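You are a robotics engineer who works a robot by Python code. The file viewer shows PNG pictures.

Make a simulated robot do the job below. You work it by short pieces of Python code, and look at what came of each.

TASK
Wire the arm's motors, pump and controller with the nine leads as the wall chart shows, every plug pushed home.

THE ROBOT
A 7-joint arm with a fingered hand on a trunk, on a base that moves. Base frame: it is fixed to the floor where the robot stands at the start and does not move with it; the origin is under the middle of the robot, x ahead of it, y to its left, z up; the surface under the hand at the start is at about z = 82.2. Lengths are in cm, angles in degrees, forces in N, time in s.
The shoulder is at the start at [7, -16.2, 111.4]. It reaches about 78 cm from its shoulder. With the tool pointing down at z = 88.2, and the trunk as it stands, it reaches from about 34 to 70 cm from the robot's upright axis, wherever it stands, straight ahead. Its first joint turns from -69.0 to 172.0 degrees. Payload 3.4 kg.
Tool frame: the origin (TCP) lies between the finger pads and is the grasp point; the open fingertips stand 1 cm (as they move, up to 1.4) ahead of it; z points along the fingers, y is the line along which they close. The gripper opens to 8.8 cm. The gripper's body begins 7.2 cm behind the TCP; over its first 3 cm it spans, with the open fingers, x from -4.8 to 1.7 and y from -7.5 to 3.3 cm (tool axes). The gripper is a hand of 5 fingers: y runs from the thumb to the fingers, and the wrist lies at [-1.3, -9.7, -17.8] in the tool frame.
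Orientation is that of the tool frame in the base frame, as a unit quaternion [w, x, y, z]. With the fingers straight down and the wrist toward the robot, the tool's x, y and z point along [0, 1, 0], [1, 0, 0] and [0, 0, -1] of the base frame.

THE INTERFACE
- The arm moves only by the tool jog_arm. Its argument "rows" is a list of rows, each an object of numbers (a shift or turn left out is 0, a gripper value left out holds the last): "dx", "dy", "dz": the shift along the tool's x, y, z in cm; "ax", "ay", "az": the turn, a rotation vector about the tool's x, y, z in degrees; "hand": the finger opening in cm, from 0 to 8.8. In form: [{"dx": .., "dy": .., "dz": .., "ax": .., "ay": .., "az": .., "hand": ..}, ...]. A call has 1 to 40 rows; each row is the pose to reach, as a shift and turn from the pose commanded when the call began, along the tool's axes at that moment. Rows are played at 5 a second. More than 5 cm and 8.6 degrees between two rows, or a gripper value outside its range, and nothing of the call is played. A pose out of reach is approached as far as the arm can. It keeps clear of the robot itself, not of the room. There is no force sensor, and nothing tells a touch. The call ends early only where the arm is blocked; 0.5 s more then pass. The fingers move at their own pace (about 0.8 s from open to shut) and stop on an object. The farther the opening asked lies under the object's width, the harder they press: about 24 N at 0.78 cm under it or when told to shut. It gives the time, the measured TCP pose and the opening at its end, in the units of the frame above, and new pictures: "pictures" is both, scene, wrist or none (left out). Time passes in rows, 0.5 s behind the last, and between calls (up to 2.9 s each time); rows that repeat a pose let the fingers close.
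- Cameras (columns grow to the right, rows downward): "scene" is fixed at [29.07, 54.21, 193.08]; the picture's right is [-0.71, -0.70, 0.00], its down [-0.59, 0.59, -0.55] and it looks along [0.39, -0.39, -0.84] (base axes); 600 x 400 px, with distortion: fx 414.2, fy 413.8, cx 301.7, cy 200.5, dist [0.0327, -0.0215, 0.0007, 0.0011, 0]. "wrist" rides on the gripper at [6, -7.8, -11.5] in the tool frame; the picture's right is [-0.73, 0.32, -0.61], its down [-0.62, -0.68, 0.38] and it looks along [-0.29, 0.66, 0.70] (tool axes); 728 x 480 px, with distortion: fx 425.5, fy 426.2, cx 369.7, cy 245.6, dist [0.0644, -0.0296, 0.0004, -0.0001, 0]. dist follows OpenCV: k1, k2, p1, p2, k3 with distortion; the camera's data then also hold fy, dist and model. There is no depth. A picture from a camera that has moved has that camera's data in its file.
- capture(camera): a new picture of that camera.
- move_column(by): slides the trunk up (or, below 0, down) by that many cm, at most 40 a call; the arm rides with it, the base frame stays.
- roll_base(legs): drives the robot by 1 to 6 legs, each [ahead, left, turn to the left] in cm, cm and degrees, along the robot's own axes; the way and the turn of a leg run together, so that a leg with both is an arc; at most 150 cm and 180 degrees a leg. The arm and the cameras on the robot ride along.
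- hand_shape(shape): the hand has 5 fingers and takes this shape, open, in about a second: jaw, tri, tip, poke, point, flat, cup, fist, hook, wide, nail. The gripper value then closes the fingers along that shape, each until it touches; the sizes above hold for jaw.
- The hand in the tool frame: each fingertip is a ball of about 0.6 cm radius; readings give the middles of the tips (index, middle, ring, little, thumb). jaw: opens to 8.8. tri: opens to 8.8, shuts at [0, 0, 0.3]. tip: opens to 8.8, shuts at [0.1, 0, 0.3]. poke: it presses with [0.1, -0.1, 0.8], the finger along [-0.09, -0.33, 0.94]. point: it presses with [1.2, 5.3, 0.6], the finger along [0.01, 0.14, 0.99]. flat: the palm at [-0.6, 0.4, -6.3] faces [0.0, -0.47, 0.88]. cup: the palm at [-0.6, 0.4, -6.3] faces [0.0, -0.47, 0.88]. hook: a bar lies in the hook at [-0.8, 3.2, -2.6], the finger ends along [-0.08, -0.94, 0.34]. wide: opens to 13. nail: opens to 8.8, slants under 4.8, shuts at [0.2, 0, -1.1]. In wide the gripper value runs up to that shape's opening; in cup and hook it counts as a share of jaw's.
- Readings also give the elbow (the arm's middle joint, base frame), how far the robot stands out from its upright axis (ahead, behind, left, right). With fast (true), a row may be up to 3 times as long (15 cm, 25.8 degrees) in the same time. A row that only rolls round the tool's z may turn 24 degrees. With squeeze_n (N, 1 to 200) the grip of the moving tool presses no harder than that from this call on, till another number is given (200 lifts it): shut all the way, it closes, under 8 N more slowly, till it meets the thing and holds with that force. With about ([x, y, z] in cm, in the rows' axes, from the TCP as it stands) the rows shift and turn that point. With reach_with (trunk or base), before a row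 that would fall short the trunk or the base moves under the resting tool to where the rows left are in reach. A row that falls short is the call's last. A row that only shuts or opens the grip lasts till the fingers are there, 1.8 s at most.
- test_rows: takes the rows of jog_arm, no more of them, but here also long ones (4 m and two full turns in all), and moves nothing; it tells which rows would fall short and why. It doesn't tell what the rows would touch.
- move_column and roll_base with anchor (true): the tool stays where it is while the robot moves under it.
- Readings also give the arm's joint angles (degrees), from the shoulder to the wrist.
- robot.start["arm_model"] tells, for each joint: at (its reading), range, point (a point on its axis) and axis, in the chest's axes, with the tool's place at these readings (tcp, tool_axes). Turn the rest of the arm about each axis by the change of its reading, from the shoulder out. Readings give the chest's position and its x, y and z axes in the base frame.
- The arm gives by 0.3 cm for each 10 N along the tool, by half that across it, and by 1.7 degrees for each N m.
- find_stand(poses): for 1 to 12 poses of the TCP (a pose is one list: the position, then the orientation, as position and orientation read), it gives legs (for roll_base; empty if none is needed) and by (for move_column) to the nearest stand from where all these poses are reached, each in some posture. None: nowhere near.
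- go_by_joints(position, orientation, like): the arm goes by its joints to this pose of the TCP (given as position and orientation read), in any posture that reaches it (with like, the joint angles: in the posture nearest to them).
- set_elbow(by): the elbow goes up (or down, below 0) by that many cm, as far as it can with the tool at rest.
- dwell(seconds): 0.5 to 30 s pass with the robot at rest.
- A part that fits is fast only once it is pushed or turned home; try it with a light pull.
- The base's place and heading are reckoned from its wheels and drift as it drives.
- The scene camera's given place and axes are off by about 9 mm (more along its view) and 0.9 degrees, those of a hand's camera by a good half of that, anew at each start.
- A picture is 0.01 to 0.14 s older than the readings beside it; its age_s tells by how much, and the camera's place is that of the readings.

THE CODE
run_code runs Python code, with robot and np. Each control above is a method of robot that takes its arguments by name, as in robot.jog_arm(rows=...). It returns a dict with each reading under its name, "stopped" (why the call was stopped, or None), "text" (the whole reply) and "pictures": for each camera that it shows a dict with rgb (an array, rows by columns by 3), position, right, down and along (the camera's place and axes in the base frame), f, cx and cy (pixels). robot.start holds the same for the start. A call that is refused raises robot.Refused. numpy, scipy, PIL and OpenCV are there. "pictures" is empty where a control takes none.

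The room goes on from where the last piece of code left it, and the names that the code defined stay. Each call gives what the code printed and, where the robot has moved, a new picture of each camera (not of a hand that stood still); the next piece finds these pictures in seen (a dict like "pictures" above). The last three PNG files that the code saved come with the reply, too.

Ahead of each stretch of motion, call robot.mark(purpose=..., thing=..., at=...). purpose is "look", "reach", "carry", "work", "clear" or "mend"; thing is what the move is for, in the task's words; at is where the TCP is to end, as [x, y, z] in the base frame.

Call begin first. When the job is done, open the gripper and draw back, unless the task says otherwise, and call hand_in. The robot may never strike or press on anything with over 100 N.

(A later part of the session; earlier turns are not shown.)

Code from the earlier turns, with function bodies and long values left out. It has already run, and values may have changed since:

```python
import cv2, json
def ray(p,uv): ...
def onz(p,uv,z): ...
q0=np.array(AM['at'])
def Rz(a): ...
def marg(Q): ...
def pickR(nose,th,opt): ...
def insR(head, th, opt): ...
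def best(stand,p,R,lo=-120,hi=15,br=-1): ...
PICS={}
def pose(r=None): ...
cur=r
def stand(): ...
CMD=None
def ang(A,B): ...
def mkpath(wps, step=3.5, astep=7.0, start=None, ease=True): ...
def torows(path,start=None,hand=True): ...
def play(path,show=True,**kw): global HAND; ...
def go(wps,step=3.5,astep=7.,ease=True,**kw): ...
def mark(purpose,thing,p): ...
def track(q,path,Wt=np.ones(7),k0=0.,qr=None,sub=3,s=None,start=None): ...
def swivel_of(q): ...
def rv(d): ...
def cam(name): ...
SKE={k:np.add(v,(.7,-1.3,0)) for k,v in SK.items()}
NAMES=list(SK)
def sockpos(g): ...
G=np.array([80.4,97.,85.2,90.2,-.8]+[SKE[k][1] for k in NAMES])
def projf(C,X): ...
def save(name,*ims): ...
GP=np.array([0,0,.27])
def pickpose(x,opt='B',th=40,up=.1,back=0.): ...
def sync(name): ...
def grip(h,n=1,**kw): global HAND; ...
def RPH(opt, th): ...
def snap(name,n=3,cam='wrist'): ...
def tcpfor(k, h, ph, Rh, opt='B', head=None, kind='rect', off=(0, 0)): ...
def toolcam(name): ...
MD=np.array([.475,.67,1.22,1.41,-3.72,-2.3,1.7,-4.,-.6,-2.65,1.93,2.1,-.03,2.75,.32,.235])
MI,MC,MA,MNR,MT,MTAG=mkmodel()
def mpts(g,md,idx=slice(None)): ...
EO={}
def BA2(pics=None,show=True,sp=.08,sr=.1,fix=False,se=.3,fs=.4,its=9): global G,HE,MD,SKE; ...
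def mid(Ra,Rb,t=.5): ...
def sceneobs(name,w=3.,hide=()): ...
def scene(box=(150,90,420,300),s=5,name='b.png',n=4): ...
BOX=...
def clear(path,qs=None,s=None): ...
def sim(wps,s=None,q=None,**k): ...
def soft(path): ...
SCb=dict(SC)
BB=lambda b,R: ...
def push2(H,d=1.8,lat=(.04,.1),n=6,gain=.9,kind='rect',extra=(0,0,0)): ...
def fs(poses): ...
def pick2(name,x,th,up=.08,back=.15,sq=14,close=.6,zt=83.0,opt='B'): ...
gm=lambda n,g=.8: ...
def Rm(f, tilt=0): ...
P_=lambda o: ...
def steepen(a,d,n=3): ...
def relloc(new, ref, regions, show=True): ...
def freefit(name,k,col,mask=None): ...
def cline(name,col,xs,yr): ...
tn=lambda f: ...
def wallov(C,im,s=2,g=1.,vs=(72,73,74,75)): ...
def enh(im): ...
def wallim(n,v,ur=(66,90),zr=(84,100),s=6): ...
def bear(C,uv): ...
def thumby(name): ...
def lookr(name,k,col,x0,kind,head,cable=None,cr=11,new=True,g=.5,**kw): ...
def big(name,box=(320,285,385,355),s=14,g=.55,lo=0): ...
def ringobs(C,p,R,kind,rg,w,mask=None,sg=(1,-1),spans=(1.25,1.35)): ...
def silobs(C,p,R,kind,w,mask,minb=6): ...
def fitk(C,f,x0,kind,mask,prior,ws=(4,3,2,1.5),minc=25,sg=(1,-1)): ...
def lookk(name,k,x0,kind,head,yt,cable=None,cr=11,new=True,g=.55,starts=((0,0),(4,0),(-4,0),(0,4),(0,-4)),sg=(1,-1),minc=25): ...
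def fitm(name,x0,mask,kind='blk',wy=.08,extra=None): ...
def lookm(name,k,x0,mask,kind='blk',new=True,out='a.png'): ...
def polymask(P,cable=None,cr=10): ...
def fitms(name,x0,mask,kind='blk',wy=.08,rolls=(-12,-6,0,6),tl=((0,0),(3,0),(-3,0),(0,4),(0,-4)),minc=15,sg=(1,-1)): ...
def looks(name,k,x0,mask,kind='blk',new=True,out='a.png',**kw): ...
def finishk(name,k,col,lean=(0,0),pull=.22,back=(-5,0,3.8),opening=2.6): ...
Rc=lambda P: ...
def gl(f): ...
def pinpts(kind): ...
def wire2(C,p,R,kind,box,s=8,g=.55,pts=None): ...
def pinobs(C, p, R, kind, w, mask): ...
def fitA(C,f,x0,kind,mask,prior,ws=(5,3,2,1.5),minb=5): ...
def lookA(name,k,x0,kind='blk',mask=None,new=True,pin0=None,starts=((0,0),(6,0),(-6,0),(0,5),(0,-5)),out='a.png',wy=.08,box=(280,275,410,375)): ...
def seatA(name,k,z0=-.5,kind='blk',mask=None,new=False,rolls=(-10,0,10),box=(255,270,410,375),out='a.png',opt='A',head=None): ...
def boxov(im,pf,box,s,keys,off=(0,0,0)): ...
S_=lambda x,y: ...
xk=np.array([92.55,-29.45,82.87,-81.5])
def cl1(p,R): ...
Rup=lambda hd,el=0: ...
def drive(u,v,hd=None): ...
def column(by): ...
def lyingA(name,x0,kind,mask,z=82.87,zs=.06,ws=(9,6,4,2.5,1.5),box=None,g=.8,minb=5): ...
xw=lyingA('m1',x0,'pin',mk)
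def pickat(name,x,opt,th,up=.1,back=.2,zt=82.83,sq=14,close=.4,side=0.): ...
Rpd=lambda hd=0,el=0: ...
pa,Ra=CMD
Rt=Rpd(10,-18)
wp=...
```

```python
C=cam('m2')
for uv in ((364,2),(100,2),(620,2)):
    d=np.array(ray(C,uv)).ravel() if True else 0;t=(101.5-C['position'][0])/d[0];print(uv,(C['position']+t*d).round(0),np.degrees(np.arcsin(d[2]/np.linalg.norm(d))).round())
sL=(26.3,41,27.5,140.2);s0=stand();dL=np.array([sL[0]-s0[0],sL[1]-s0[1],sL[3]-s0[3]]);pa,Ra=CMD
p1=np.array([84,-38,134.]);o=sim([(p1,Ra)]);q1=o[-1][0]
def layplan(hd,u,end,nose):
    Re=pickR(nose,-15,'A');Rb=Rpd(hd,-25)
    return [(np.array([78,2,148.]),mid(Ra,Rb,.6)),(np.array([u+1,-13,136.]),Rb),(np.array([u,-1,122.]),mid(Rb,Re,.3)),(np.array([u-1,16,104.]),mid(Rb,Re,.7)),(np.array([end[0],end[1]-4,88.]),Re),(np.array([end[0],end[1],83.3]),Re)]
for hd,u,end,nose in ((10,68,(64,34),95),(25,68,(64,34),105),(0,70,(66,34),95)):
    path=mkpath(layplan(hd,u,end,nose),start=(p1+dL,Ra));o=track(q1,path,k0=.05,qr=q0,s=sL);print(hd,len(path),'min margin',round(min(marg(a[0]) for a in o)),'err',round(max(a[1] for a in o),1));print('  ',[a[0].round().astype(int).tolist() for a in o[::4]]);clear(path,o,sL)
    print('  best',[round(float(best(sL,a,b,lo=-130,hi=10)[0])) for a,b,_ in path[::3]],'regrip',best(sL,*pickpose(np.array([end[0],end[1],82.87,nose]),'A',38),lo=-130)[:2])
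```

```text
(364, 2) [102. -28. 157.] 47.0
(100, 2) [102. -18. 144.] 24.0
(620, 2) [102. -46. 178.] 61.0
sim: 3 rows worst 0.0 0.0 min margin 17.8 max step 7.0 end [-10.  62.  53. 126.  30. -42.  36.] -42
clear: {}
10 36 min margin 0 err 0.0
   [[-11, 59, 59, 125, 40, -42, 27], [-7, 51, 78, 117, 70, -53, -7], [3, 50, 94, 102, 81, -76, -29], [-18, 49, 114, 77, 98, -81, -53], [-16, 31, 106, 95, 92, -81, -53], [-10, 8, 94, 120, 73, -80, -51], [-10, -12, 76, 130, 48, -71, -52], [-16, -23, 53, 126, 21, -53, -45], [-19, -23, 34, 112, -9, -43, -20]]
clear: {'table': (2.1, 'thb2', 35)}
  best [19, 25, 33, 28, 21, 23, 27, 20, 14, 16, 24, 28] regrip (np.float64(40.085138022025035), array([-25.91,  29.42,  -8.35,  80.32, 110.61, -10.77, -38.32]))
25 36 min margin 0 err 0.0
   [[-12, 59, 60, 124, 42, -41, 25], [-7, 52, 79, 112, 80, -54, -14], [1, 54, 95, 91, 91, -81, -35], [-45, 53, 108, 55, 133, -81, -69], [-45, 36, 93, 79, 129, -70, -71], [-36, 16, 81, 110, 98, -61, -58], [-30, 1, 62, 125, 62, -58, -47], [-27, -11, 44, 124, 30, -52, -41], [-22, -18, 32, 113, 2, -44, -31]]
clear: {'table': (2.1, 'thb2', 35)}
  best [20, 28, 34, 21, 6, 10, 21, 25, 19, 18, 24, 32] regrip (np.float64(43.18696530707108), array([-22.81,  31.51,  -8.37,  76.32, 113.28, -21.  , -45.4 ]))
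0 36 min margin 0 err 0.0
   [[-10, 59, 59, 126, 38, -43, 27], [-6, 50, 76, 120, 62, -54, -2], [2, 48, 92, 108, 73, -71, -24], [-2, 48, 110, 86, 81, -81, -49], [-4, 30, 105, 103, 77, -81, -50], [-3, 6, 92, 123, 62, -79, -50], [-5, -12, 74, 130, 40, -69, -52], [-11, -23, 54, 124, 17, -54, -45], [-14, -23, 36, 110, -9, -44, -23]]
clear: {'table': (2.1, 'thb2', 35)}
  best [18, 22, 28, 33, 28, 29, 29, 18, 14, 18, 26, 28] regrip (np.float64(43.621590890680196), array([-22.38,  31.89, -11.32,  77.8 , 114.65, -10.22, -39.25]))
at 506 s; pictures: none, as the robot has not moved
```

```python
pa,Ra=CMD
for hd,el in ((10,45),(30,45),(20,55)):
    Rt=Rup(hd,el);wp=[(np.array([90,-36,143.]),mid(Ra,Rt,.5)),(np.array([86,-33,151.]),Rt)];print(hd,el,ang(Ra,Rt));o=sim(wp)
def mrg(s,p,R):
    return round(float(max(best(s,p,R,lo=-130,hi=30,br=b)[0] for b in (-1,1))))
def ins(k,opt,th,hd,h=-1.): return tcpfor(k,h,GP+RPH(opt,th)@np.array([.3,0,0]),RPH(opt,th),opt,hd,'pin')
T_={'pinkpick':pickpose(xk,'B',40),'PUMP A0':ins('PUMP','A',35,0),'STOP B0':ins('STOP','B',40,0),'STOP B20':ins('STOP','B',40,20),'GATE A0':ins('GATE','A',35,0),'GATE B30':ins('GATE','B',40,30),'VAC A0':ins('VACUUM','A',35,0),'VAC B50':ins('VACUUM','B',40,50),'tail165':pickpose([55,55,82.9,165],'A',36),'tail120':pickpose([62,55,82.9,120],'A',36)}
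for v in (15,22,30,38):
    print('stand v',v)
    for k,(p,R) in T_.items(): print('   ',k,[mrg((26.5,v,27.5,z),p,R) for z in (112,118,124,130,136)])
```

```text
10 45 105.84314552073141
sim: 17 rows worst 0.0 0.0 min margin 13.4 max step 7.0 end [ 76. -10.  40. 110. -24. -26.  74.] 45
clear: {}
30 45 111.18376787530343
sim: 18 rows worst 0.0 0.0 min margin 29.7 max step 6.0 end [ 69.   7.  32. 114.  -4. -48.  87.] 30
clear: {}
20 55 113.71890434528993
sim: 19 rows worst 0.0 0.0 min margin 15.3 max step 6.0 end [ 74.  -8.  43. 109.   0. -24.  66.] 46
clear: {}
stand v 15
    pinkpick [46, 52, 43, -99, -99]
    PUMP A0 [41, 38, 33, -99, -99]
    STOP B0 [-99, -99, -99, -99, -99]
    STOP B20 [7, -99, -99, -99, -99]
    GATE A0 [28, 30, 33, 27, -99]
    GATE B30 [-4, 1, -1, -99, -99]
    VAC A0 [16, 12, -99, -99, -99]
    VAC B50 [0, -99, -99, -99, -99]
    tail165 [30, 27, 23, 15, -99]
    tail120 [32, 31, 29, 24, 12]
stand v 22
    pinkpick [49, 36, -99, -99, -99]
    PUMP A0 [50, 53, 49, 43, -99]
    STOP B0 [-99, -99, -99, -99, -99]
    STOP B20 [3, 9, 12, -99, -99]
    GATE A0 [25, 26, 36, 41, 34]
    GATE B30 [-8, -4, 0, 6, -99]
    VAC A0 [30, 30, 26, 18, -99]
    VAC B50 [9, 11, 12, -99, -99]
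    tail165 [43, 41, 38, 33, 23]
    tail120 [31, 35, 40, 38, 31]
stand v 30
    pinkpick [-99, -99, -99, -99, -99]
    PUMP A0 [52, 54, 60, 58, 42]
    STOP B0 [1, 4, 7, -99, -99]
    STOP B20 [3, 6, 15, 19, 24]
    GATE A0 [24, 27, 37, 47, 49]
    GATE B30 [-11, -8, -5, 1, 6]
    VAC A0 [26, 28, 36, 38, 30]
    VAC B50 [4, 6, 8, 16, 16]
    tail165 [32, 39, 50, 48, 41]
    tail120 [21, 29, 39, 48, 46]
stand v 38
    pinkpick [-99, -99, -99, -99, -99]
    PUMP A0 [52, 56, 63, 68, 53]
    STOP B0 [-7, 7, 11, 15, -99]
    STOP B20 [5, 6, 18, 22, 27]
    GATE A0 [20, 27, 36, 48, 57]
    GATE B30 [-13, -12, -9, 16, 21]
    VAC A0 [24, 26, 37, 46, 46]
    VAC B50 [0, 1, 5, 24, 28]
    tail165 [20, 28, 39, 51, 54]
    tail120 [10, 19, 29, 42, 58]
at 506 s; pictures: none, as the robot has not moved
```

```python
Rt=Rup(28,48);wp=[(np.array([90.5,-36,143.]),mid(Ra,Rt,.5)),(np.array([86,-33,151.]),Rt)]
mark('carry','white lead plug to PUMP',ins('PUMP','A',35,0,.5)[0])
go(wp,3.5,8)
snap('m3',n=2);save('a.png',big('m3',(260,240,420,390),s=6,g=1.2))
```

```text
t 510.4 p [ 85.87 -32.76 150.92] w 0.82 q [62.2, 16.3, 22.3, 113.6, -14.8, -45.8, 109.9] stop None
  err [-0.13  0.24 -0.08] [-0.14 -0.15 -0.09]
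at 511 s; pictures: scene, wrist, a.png
```

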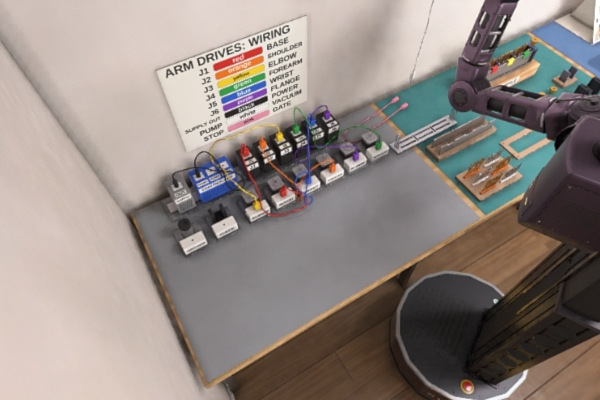

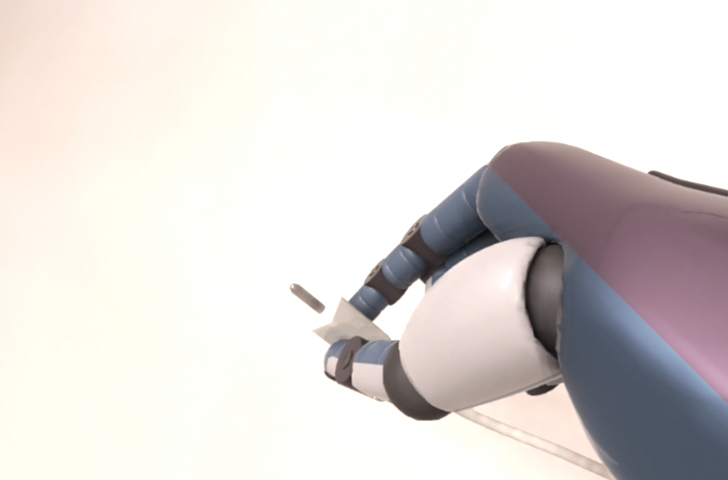

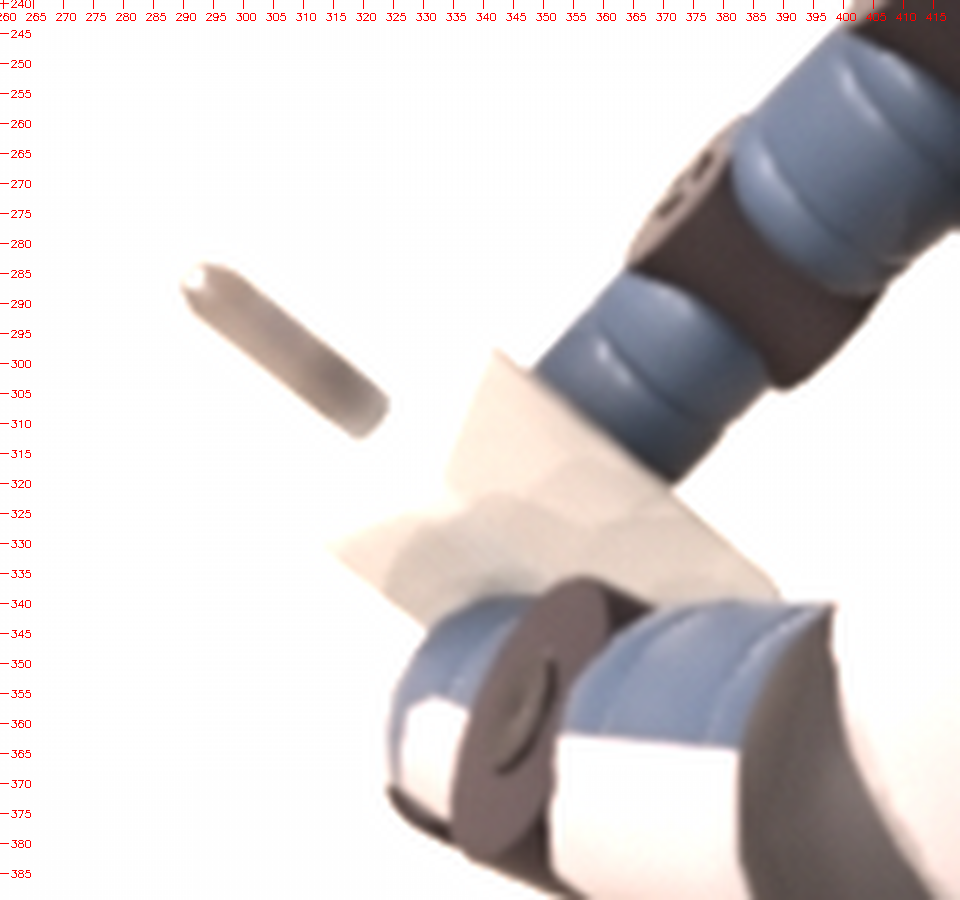

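```python
def thof(name,uv,kind='pin'):
    # finger angle from the pin's tip in the picture
    C=toolcam(name);T=PICS[name]['tips'];mp=(T[0]+T[4])/2;th=np.arange(-40,70,.5);best_=[]
    for L in np.arange(2.4,3.3,.05):
        P=mp+L*np.stack([np.cos(np.radians(th)),0*th,np.sin(np.radians(th))],1);e=np.linalg.norm(projf(C,P)-uv,axis=1);best_.append((e.min(),th[e.argmin()],L))
    return np.round(min(best_),2)
print(thof('m1g',(299,281)),thof('m3',(290.5,284.5)))
grip(.4,n=5,squeeze_n=3)
snap('m4',n=2);save('a.png',big('m4',(260,240,420,390),s=6,g=1.2))
```

```text
[ 0.04 -6.5   2.65] [0.4 3.5 2.7]
t 515.0 p [ 85.86 -32.76 150.93] w 0.67 q [62.2, 16.3, 22.2, 113.6, -14.8, -45.8, 109.9] stop None
  tips [0.11, 1.02, 0.41] [-0.02, -1.09, 0.35]
at 515 s; pictures: scene, wrist, a.png
```

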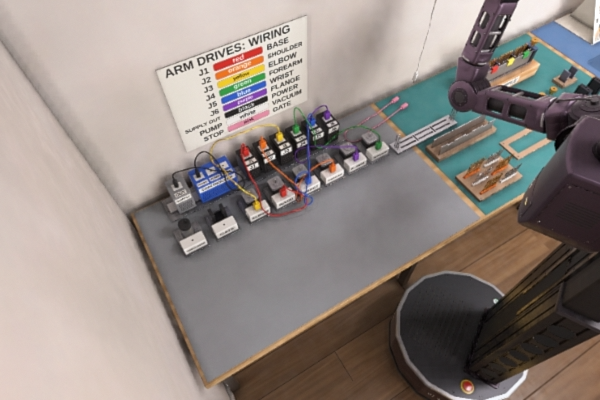

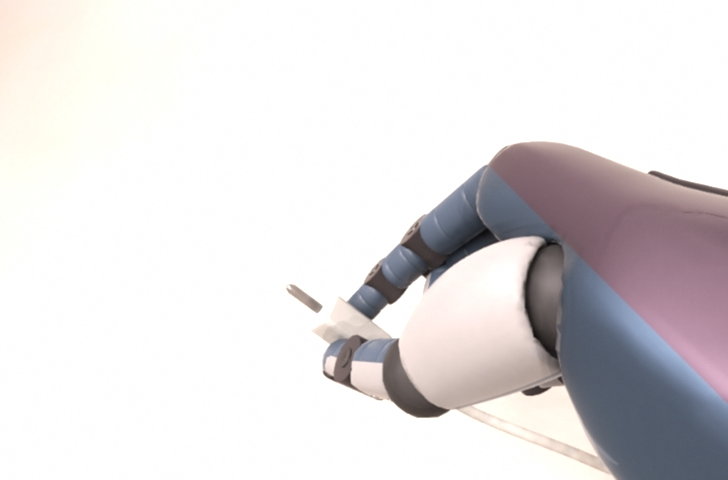

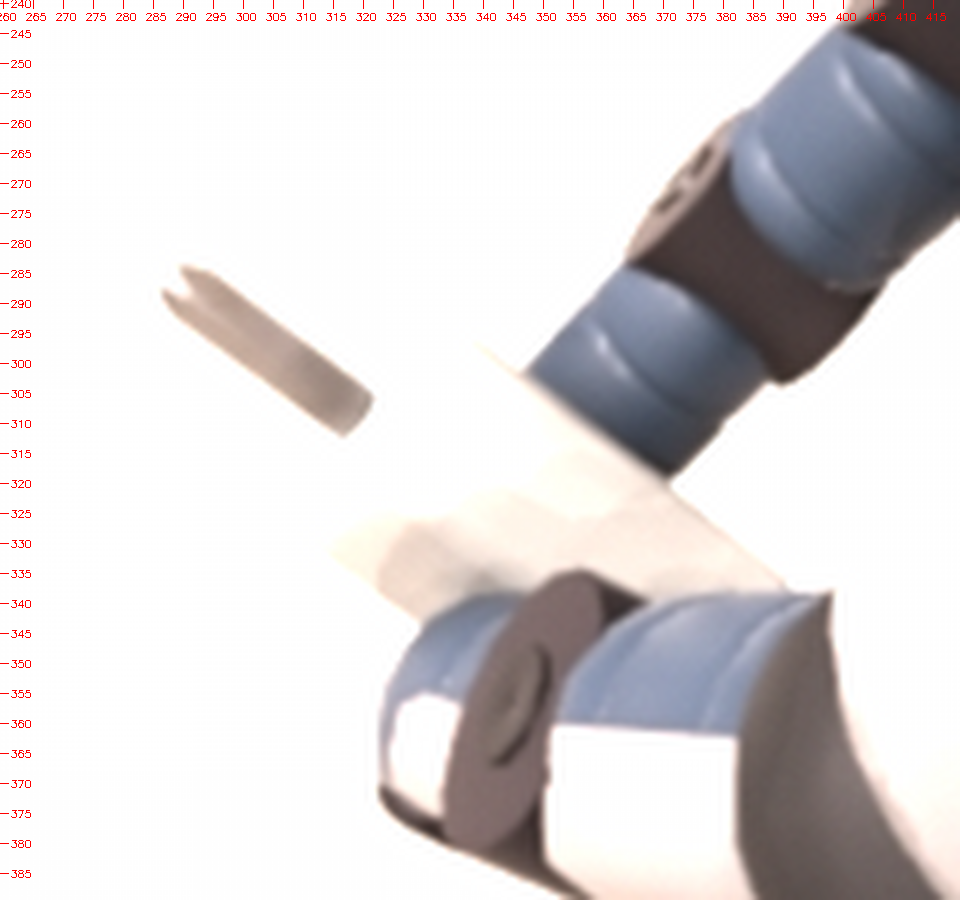

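```python
im=scene((360,0,480,120),8,'b.png',n=3)
print([(z,onz(SCb,(413,82),z).round(1).tolist()) for z in (94,97,100,103)])
pa,Ra=CMD;s0=stand();sL=(26.5,42,27.5,139.);dL=np.array([sL[0]-s0[0],sL[1]-s0[1],0])
q=np.array(cur['joint angles'])
for z in np.linspace(s0[3],sL[3],6): q=track(q,[(pa,Ra,0)],k0=.05,qr=q0,s=(s0[0],s0[1],s0[2],z))[0][0]
print(q.round(),swivel_of(q))
for hd in (-15,0,15):
    Re=insR(hd,28,'A');pe=SKE['VACUUM']+[-2,-1,7]
    wp=[(np.array([78,12,147.]),mid(Ra,Re,.25)),(np.array([69,4,135.]),mid(Ra,Re,.55)),(np.array([70,14,121.]),mid(Ra,Re,.8)),(np.array([73,30,108.]),Re),(np.array([76,47,98.]),Re),(pe,Re)]
    path=mkpath(wp,start=(pa+dL,Ra));o=track(q,path,k0=.05,qr=q0,s=sL);print(hd,ang(Ra,Re),len(path),'min margin',round(min(marg(a[0]) for a in o)),'err',round(max(a[1] for a in o),1));print('  ',[a[0].round().astype(int).tolist() for a in o[::5]]);clear(path,o,sL)
    print('  best',[(round(float(b_[0])),int(b_[2])) for b_ in [best(sL,a,b,lo=-130,hi=30) for a,b,_ in path[::4]]],[b[:,1].round(1).tolist() for a,b,_ in path[::8]])
```

```text
[(94, [91.8, -29.4, 94.0]), (97, [89.5, -26.7, 97.0]), (100, [87.1, -24.0, 100.0]), (103, [84.8, -21.3, 103.0])]
[ 37.   5.  35. 120.  -6. -24. 107.] 16.500627242022695
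-15 172.70220095397448 40 min margin 0 err 11.9
   [[37, 3, 38, 123, -3, -28, 106], [47, -2, 56, 138, 4, -54, 110], [19, 23, 58, 144, 4, -78, 170], [35, 1, 88, 144, 23, -81, 155], [68, -16, 105, 144, 5, -81, 150], [85, -23, 120, 144, -5, -81, 166], [84, -23, 144, 119, 8, -81, 154], [66, -23, 140, 91, 17, -80, 148]]
clear: {}
Traceback (most recent call last):
  File "code399", line 11, in <module>
    print('  best',[(round(float(b_[0])),int(b_[2])) for b_ in [best(sL,a,b,lo=-130,hi=30) for a,b,_ in path[::4]]],[b[:,1].round(1).tolist() for a,b,_ in path[::8]])
                                         ~~~^^^^^^^
TypeError: int() argument must be a string, a bytes-like object or a real number, not 'NoneType'
at 519 s; pictures: b.png
```

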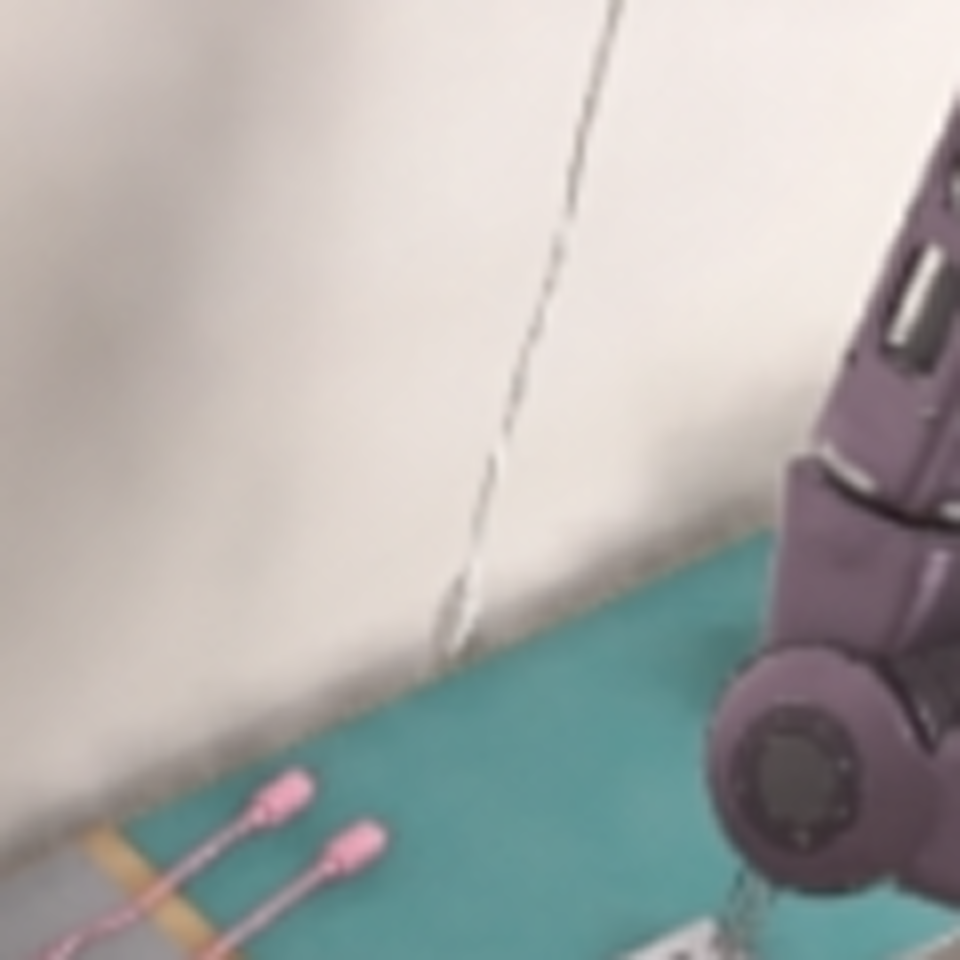

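```python
def Rh_(hd,el,roll):
    # roll 0: index side up; 90: palm down; 180: index side down
    return Rup(hd,el)@rv([0,0,-roll])
print(Rh_(0,0,90).round(2),ang(Rh_(10,-28,180),insR(10,28,'A')))
q=np.array(cur['joint angles']);dL=np.array([sL[0]-s0[0],sL[1]-s0[1],sL[3]-s0[3]])
def lay(hd):
    Re=insR(hd,28,'A');pe=SKE['VACUUM']+[-2,-1,7]
    return [(np.array([82,8,158.]),Rh_(15,25,45)),(np.array([72,-2,141.]),Rh_(10,0,95)),(np.array([72,8,123.]),Rh_(8,-18,140)),(np.array([74,24,108.]),Rh_(hd,-28,172)),(np.array([76.5,44,98.]),Re),(pe,Re)]
for hd in (-15,0,15):
    path=mkpath(lay(hd),start=(pa+dL,Ra));o=track(q,path,k0=.05,qr=q0,s=sL);print(hd,len(path),'min margin',round(min(marg(a[0]) for a in o)),'err',round(max(a[1] for a in o),1));print('  ',[a[0].round().astype(int).tolist() for a in o[::5]],o[-1][0].round());clear(path,o,sL)
    print('  best',[(round(float(b_[0])),b_[2] and int(b_[2])) for b_ in [best(sL,a,b,lo=-130,hi=30) for a,b,_ in path[::4]]])
```

```text
[[ 0.  0.  1.]
 [ 1. -0.  0.]
 [ 0.  1.  0.]] 7.240701909180287e-15
-15 46 min margin 1 err 0.0
   [[60, 21, 24, 114, -12, -46, 107], [44, 36, 35, 116, 0, -40, 92], [20, 42, 55, 116, 14, -25, 69], [-45, 42, 83, 108, 36, 15, 56], [-61, 36, 78, 94, 14, 47, 51], [-64, 33, 63, 103, -8, 47, 28], [-60, 38, 34, 125, -22, 0, 9], [-31, 38, -4, 122, -27, -28, -7], [-7, 27, -27, 105, -37, -37, -8], [13, 15, -44, 79, -49, -40, 9]] [ 13.  15. -44.  79. -49. -40.   9.]
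clear: {}
  best [(30, -10), (28, -30), (27, -40), (30, -40), (39, -15), (25, -25), (21, -50), (26, -50), (17, -80), (24, -100), (39, -45), (40, -35)]
0 46 min margin 2 err 0.0
   [[60, 21, 24, 114, -12, -46, 107], [44, 36, 35, 116, 0, -40, 92], [20, 42, 55, 116, 14, -25, 69], [-45, 42, 83, 108, 36, 15, 56], [-61, 36, 78, 94, 14, 47, 51], [-64, 33, 63, 103, -8, 47, 28], [-62, 41, 37, 117, -22, 17, 10], [-34, 48, -2, 118, -24, -11, -5], [-6, 37, -29, 105, -26, -22, -12], [10, 19, -38, 81, -37, -21, -7]] [ 10.  19. -38.  81. -37. -21.  -7.]
clear: {}
  best [(30, -10), (28, -30), (27, -40), (30, -40), (39, -15), (25, -25), (21, -50), (26, -55), (24, -65), (28, -130), (39, -90), (52, -55)]
15 46 min margin 2 err 0.0
   [[60, 21, 24, 114, -12, -46, 107], [44, 36, 35, 116, 0, -40, 92], [20, 42, 55, 116, 14, -25, 69], [-45, 42, 83, 108, 36, 15, 56], [-61, 36, 78, 94, 14, 47, 51], [-64, 33, 63, 103, -8, 47, 28], [-61, 45, 39, 109, -23, 34, 10], [-35, 56, -1, 111, -24, 8, -2], [-1, 48, -37, 101, -21, -7, -11], [15, 29, -46, 80, -22, -7, -16]] [ 15.  29. -46.  80. -22.  -7. -16.]
clear: {}
  best [(30, -10), (28, -30), (27, -40), (30, -40), (39, -15), (25, -25), (21, -50), (23, -60), (30, -60), (34, -130), (43, -115), (59, -80)]
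at 519 s; pictures: none, as the robot has not moved
```

```python
column(15.8);CURST=4
r=drive(26.5,42)
scene((230,0,450,220),4,'b.png',n=2)
path=mkpath(lay(0),3.8,8);print(len(path));print(robot.test_rows(rows=torows(path[:40],hand=False))['text'].split('\n')[0])
```

```text
t 521.7 p [ 85.95 -32.68 166.78] w 0.67 q [61.8, 16.8, 21.8, 113.6, -15.3, -45.9, 111.0] stop None
  stand [ 24.51 -16.87  27.5  138.96] err [-0.05  0.32 -0.2 ]
t 525.6 p [ 88.64  26.51 166.85] w 0.67 q [61.8, 16.8, 21.7, 113.8, -15.3, -46.0, 111.0] stop None
  stand [ 27.34  41.64  28.1  138.85] err [-0.36  0.35 -0.13]
41
would fall short: row 30 (row 30: joint 6 at its end (1 is at the shoulder); short by 2.5 cm and 260.0 degrees; another posture of the arm reaches the last pose; with reach_with the robot looks for a place from which the rows are in reach)
at 527 s; pictures: scene, wrist, b.png
```

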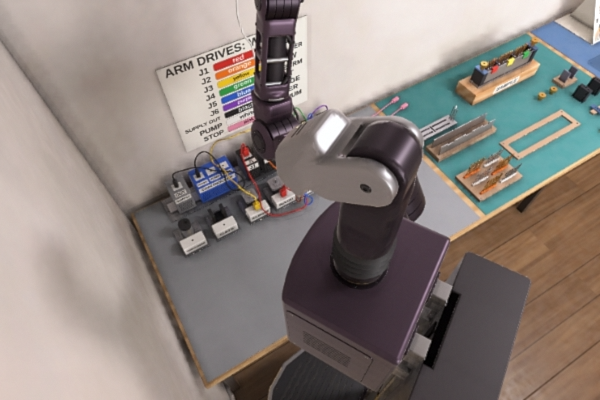

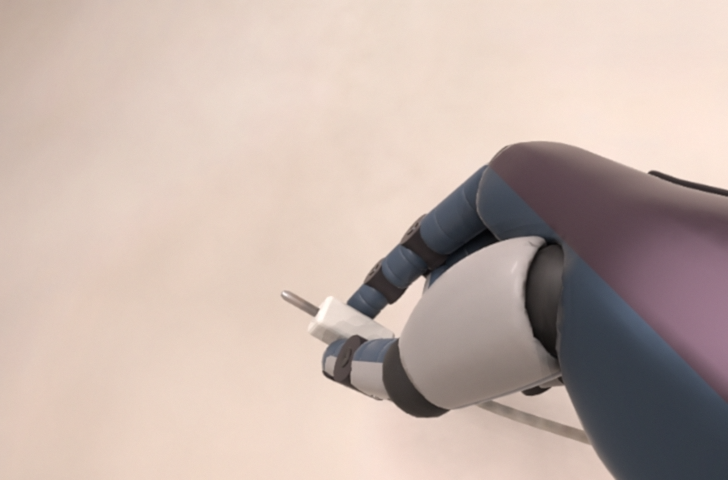

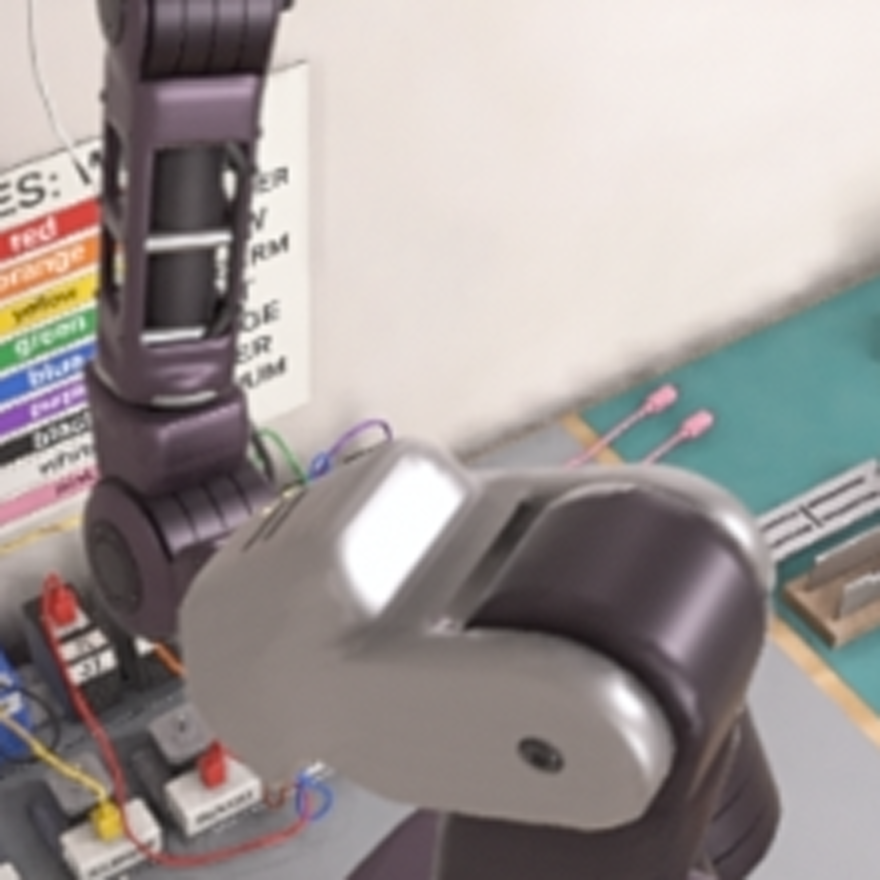

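```python
snap('m5',n=3);save('a.png',big('m5',(260,250,420,390),s=6,g=1.2));print(thof('m5',(281.5,293)),PICS['m5']['tips'][[0,4]])
pa,Ra=CMD
def lay2(hd,u,h1,h2,e1,e2,r1,r2,z3=110,v0=-2):
    Re=insR(hd,30,'A');pe=SKE['VACUUM']+[-2,-1,7]
    return [(np.array([84,10,158.]),Rh_(15,25,45)),(np.array([72,v0,141.]),Rh_(h1,e1,r1)),(np.array([u-1,8,124.]),Rh_(h2,e2,r2)),(np.array([u+1,24,z3]),Rh_(hd,-30,172)),(np.array([77,44,99.]),Re),(pe,Re)]
def tr(wp,step=4.2,astep=8.3):
    path=mkpath(wp,step,astep);t=robot.test_rows(rows=torows(path[:40],hand=False))['text'].split('\n')[0];return len(path),t[:130]
for a in ((15,73,10,8,0,-18,95,140),(15,76,10,15,0,-10,95,140),(25,76,20,25,0,-10,95,140),(15,76,-10,0,5,-10,110,150),(15,76,0,10,10,-5,120,165),(25,78,10,20,10,-5,80,120)):
    print(a,tr(lay2(*a)))
```

```text
[ 0.68 18.    2.75] [[ 0.11  1.02  0.41]
 [-0.02 -1.09  0.35]]
(15, 73, 10, 8, 0, -18, 95, 140) (38, 'would fall short: row 31 (row 31: joint 6 at its end (1 is at the shoulder); short by 2.8 cm and 283.0 degrees; another posture of')
(15, 76, 10, 15, 0, -10, 95, 140) (38, 'would fall short: row 31 (row 31: joint 6 at its end (1 is at the shoulder); short by 2.8 cm and 284.0 degrees; another posture of')
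(25, 76, 20, 25, 0, -10, 95, 140) (38, 'would fall short: row 33 (row 33: joint 6 at its end (1 is at the shoulder); short by 2.7 cm and 298.0 degrees; another posture of')
(15, 76, -10, 0, 5, -10, 110, 150) (41, 'would fall short: row 34 (row 34: joint 6 at its end (1 is at the shoulder); short by 2.7 cm and 284.0 degrees; another posture of')
(15, 76, 0, 10, 10, -5, 120, 165) (42, 'would fall short: row 35 (row 35: joint 6 at its end (1 is at the shoulder); short by 2.7 cm and 284.0 degrees; another posture of')
(25, 78, 10, 20, 10, -5, 80, 120) (39, 'would fall short: row 34 (row 34: joint 6 at its end (1 is at the shoulder); short by 2.7 cm and 298.0 degrees; another posture of')
at 530 s; pictures: scene, wrist, a.png
```

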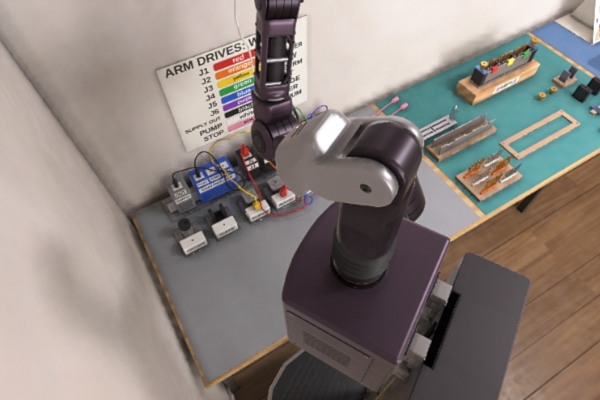

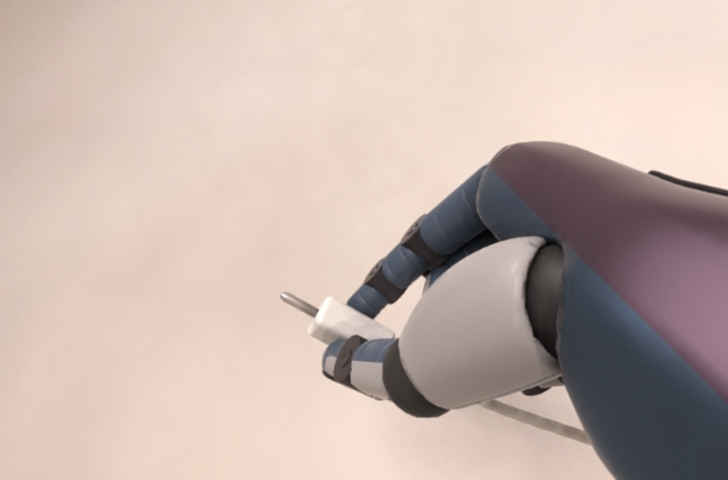

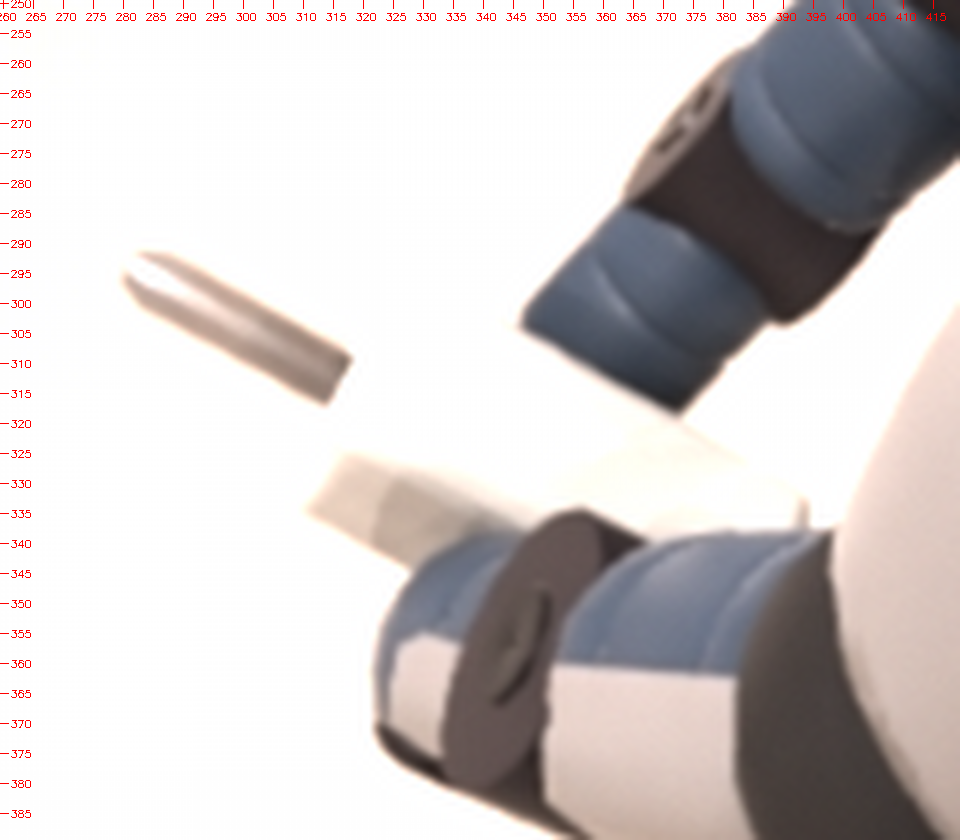

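```python
def unwrap(rows):
    prev=np.zeros(3)
    for r in rows:
        w=np.array([r.get(k,0.) for k in('ax','ay','az')]);a=np.linalg.norm(w)
        if a>1:
            w2=w/a*(a-360)
            if np.linalg.norm(w2-prev)<np.linalg.norm(w-prev): w=w2
        r.update(ax=float(w[0]),ay=float(w[1]),az=float(w[2]));prev=w
    return rows
def tr(wp,step=4.2,astep=8.3):
    path=mkpath(wp,step,astep);t=robot.test_rows(rows=unwrap(torows(path[:40],hand=False)))['text'].split('\n')[0];return len(path),t[:130]
for a in ((0,73,10,8,0,-18,95,140),(15,73,10,8,0,-18,95,140),(15,76,10,15,0,-10,95,140)):
    print(a,tr(lay2(*a)))
```

```text
(0, 73, 10, 8, 0, -18, 95, 140) (38, 'every row is in reach')
(15, 73, 10, 8, 0, -18, 95, 140) (38, 'every row is in reach')
(15, 76, 10, 15, 0, -10, 95, 140) (38, 'every row is in reach')
at 530 s; pictures: scene, wrist
```

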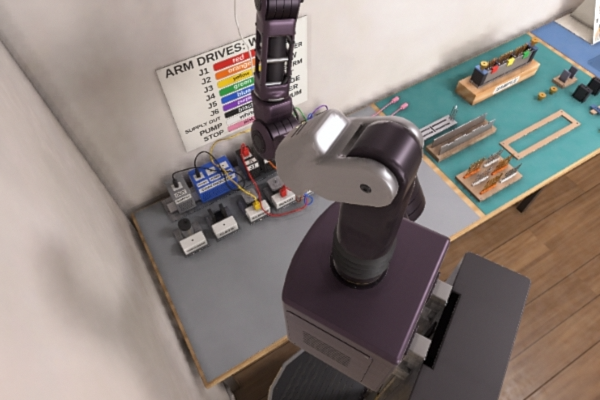

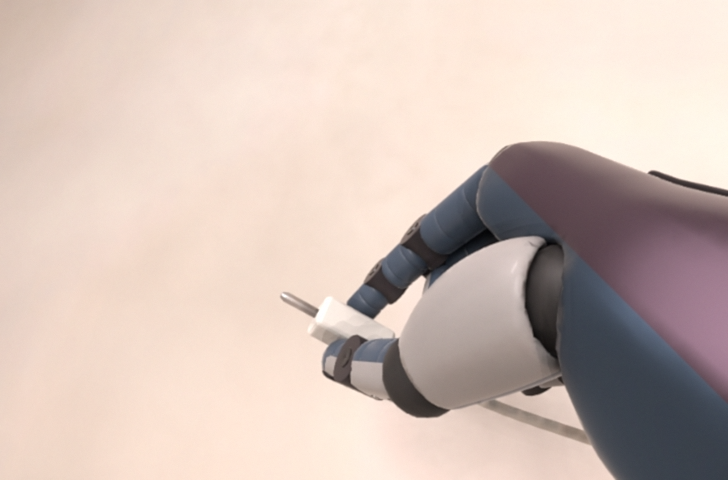

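```python
HD=0;Re=insR(HD,28,'A');pe=SKE['VACUUM']+[-3.5,-1.5,8]
wp=[(np.array([82,12,159.]),Rh_(15,25,45)),(np.array([69,2,142.]),Rh_(10,0,95)),(np.array([69,10,125.]),Rh_(10,-16,140)),(np.array([71.5,25,110]),Rh_(5,-28,172)),(np.array([75,44,99.]),Re),(pe,Re)]
print(tr(wp));path=soft(mkpath(wp,3.8,8));print(len(path))
mark('carry','white lead plug to VACUUM',ins('VACUUM','A',28,0,.5)[0])
k=len(path)//2
if tr(wp)[1].startswith('every'):
    if play(path[:k],squeeze_n=14): play(path[k:])
    snap('n1',n=6);scene((150,150,340,340),5,'b.png',n=2)
```

```text
(38, 'every row is in reach')
42
t 535.7 p [ 68.68   7.24 128.9 ] w 0.79 q [-52.2, 21.3, 77.5, 110.2, -21.4, 52.7, 55.0] stop None
  err [-0.32 -0.02 -0.32] [-0.15 -0.12 -0.14]
t 541.2 p [77.56 57.06 93.45] w 0.95 q [-3.0, -3.5, -5.1, 87.7, -162.4, 18.3, 84.5] stop None
  err [ 0.06 -0.04 -0.21] [ 0.11 -0.17 -0.13]
at 541 s; pictures: scene, wrist, b.png
```

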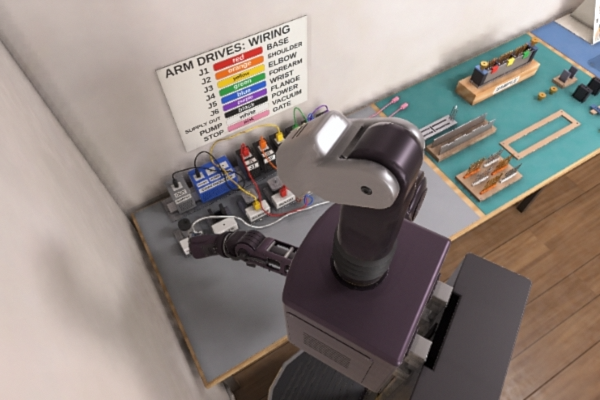

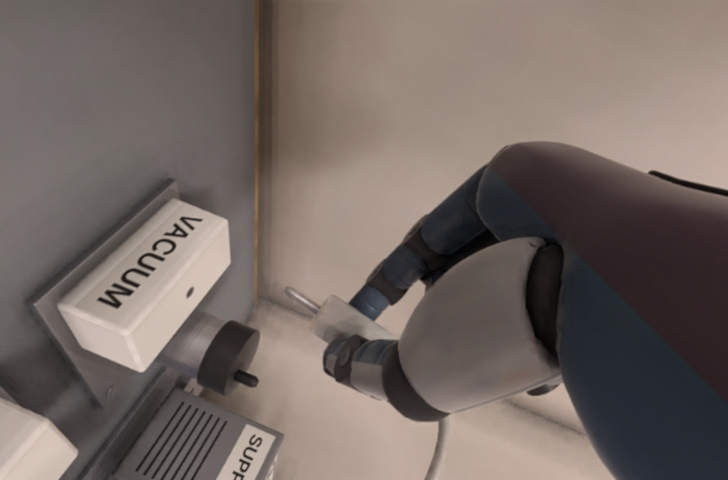

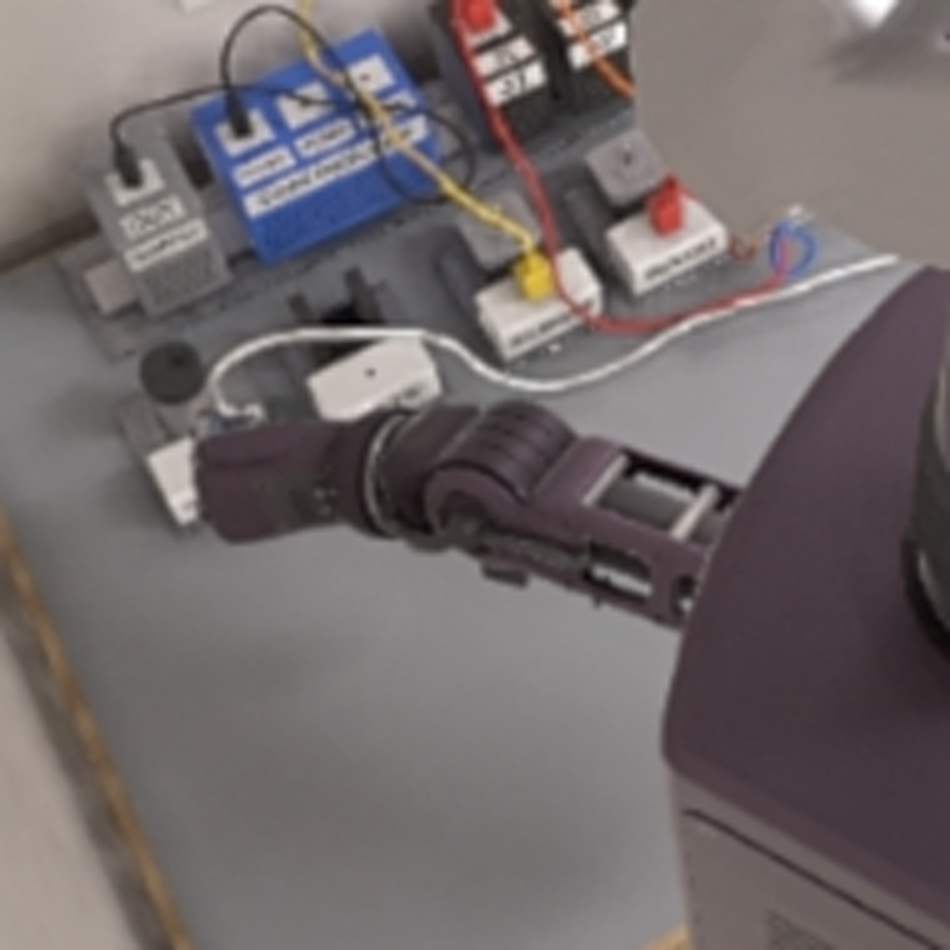

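```python
GSAVE=G.copy()
def shiftmodel(c,d,dy=0.):
    # move the bench model by d and turn it by dy about c
    global G,SKE
    S=(sockpos(G)-c)@Rz(dy).T+c+[d[0],d[1],0];g=G.copy();g[4]+=dy;L=(S-[88,25,0])@Rz(g[4])+[88,25,0];g[0]=L[0,0];g[1]=L[8,0];g[5:]=L[:,1];G=g;SKE=dict(zip(NAMES,sockpos(G)))
    for k in BOX: BOX[k]=tuple(tuple(np.array(b,float)+[d[0],d[1],0]) for b in BOX[k])
def rereg(name,k=None,uv=None,ws=(12,7,4,2.5),sr=.7):
    P=PICS[name];P.pop('fit',None);P.pop('d',None)
    if k: X=onz(cam(name),uv,SKE[k][2]);print('hole',X-SKE[k]);shiftmodel(SKE[k],X-SKE[k])
    for w in ws: sceneobs(name,w);BA2([name],fix=True,fs=max(.4,w/5),sp=.6,sr=sr,show=w==ws[-1])
    return P['d']
C=cam('n1');print(projf(C,SKE['VACUUM'][None]))
d=rereg('n1','VACUUM',(189.5,292))
idx,e,nr=EO['n1'];o=cv2.resize(PICS['n1']['rgb'][150:480,0:330],None,fx=3,fy=3,interpolation=cv2.INTER_CUBIC)
for a in e: cv2.circle(o,tuple(((a-[0,150]+.5)*3).astype(int).tolist()),2,(255,0,0),-1)
for a in projf(cam('n1'),mpts(G,MD)[idx]): cv2.circle(o,tuple(((a-[0,150]+.5)*3).astype(int).tolist()),1,(0,255,0),-1)
save('a.png',o)
```

```text
[[191.32 271.02]]
hole [ 1.16 -0.36  0.  ]
  n1 10 med 0.13 [ 0.76  0.39 -0.35 -0.13  0.02  0.02] +- [0.36 0.2  0.19]
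at 541 s; pictures: a.png
```

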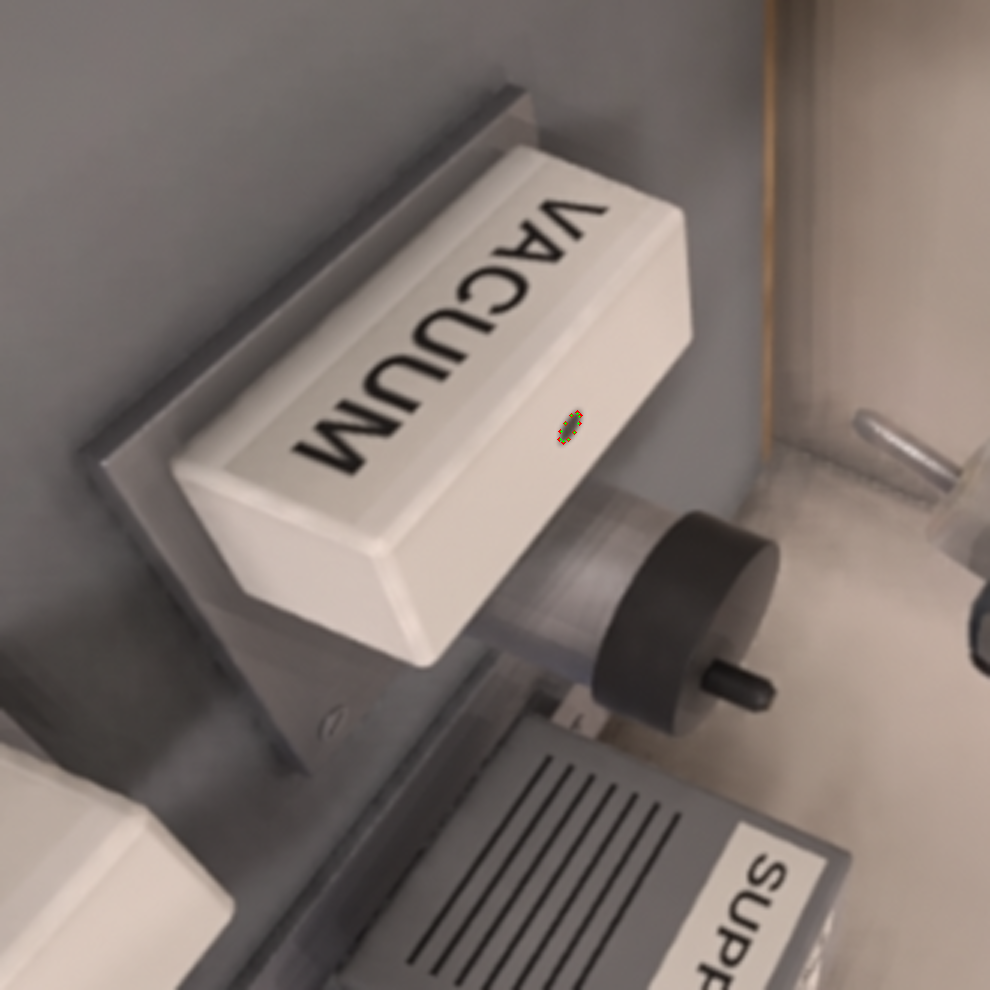

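```python
print(NAMES,MD)
X=mpts(G,MD);L=(MC+MA@MD)
for i in (0,1,2,8):
    for t in sorted(set(MTAG[MI==i])):
        s=(MI==i)&(MTAG==t);print(NAMES[i],t,s.sum(),L[s].min(0),L[s].max(0))
PICS['n1'].pop('fit');PICS['n1'].pop('d');C=cam('n1')
o=cv2.resize(PICS['n1']['rgb'][150:480,0:330],None,fx=3,fy=3,interpolation=cv2.INTER_CUBIC)
for a in projf(C,X[np.isin(MI,(0,1,8))]): cv2.circle(o,tuple(((a-[0,150]+.5)*3).astype(int).tolist()),1,(0,255,0),-1)
save('a.png',o)
```

```text
['VACUUM', 'GATE', 'ELBOW', 'BASE', 'WRIST', 'SHOULDER', 'FLANGE', 'FOREARM', 'OUT', 'POWER', 'PUMP', 'STOP', 'J1', 'J2', 'J3', 'J4', 'J5', 'J6'] [ 0.46  0.66  1.24  1.42 -3.71 -2.25  1.72 -4.06 -0.51 -2.55  1.92  2.11  0.17  2.68  0.31  0.22]
VACUUM 3 10 [-0.21 -0.22  0.  ] [0.21 0.22 0.  ]
GATE 3 10 [-0.21 -0.22  0.  ] [0.21 0.22 0.  ]
ELBOW 0 18 [-0.46 -0.66  0.  ] [0.46 0.66 0.  ]
ELBOW 4 6 [3.55 2.11 0.17] [6.15 2.11 0.17]
ELBOW 5 6 [ 2.68 -1.3   0.17] [2.68 1.3  0.17]
OUT 1 42 [-3.71 -1.72  0.  ] [1.24 1.72 0.  ]
OUT 3 10 [-0.29 -0.31  0.  ] [0.3  0.31 0.  ]
at 541 s; pictures: a.png
```

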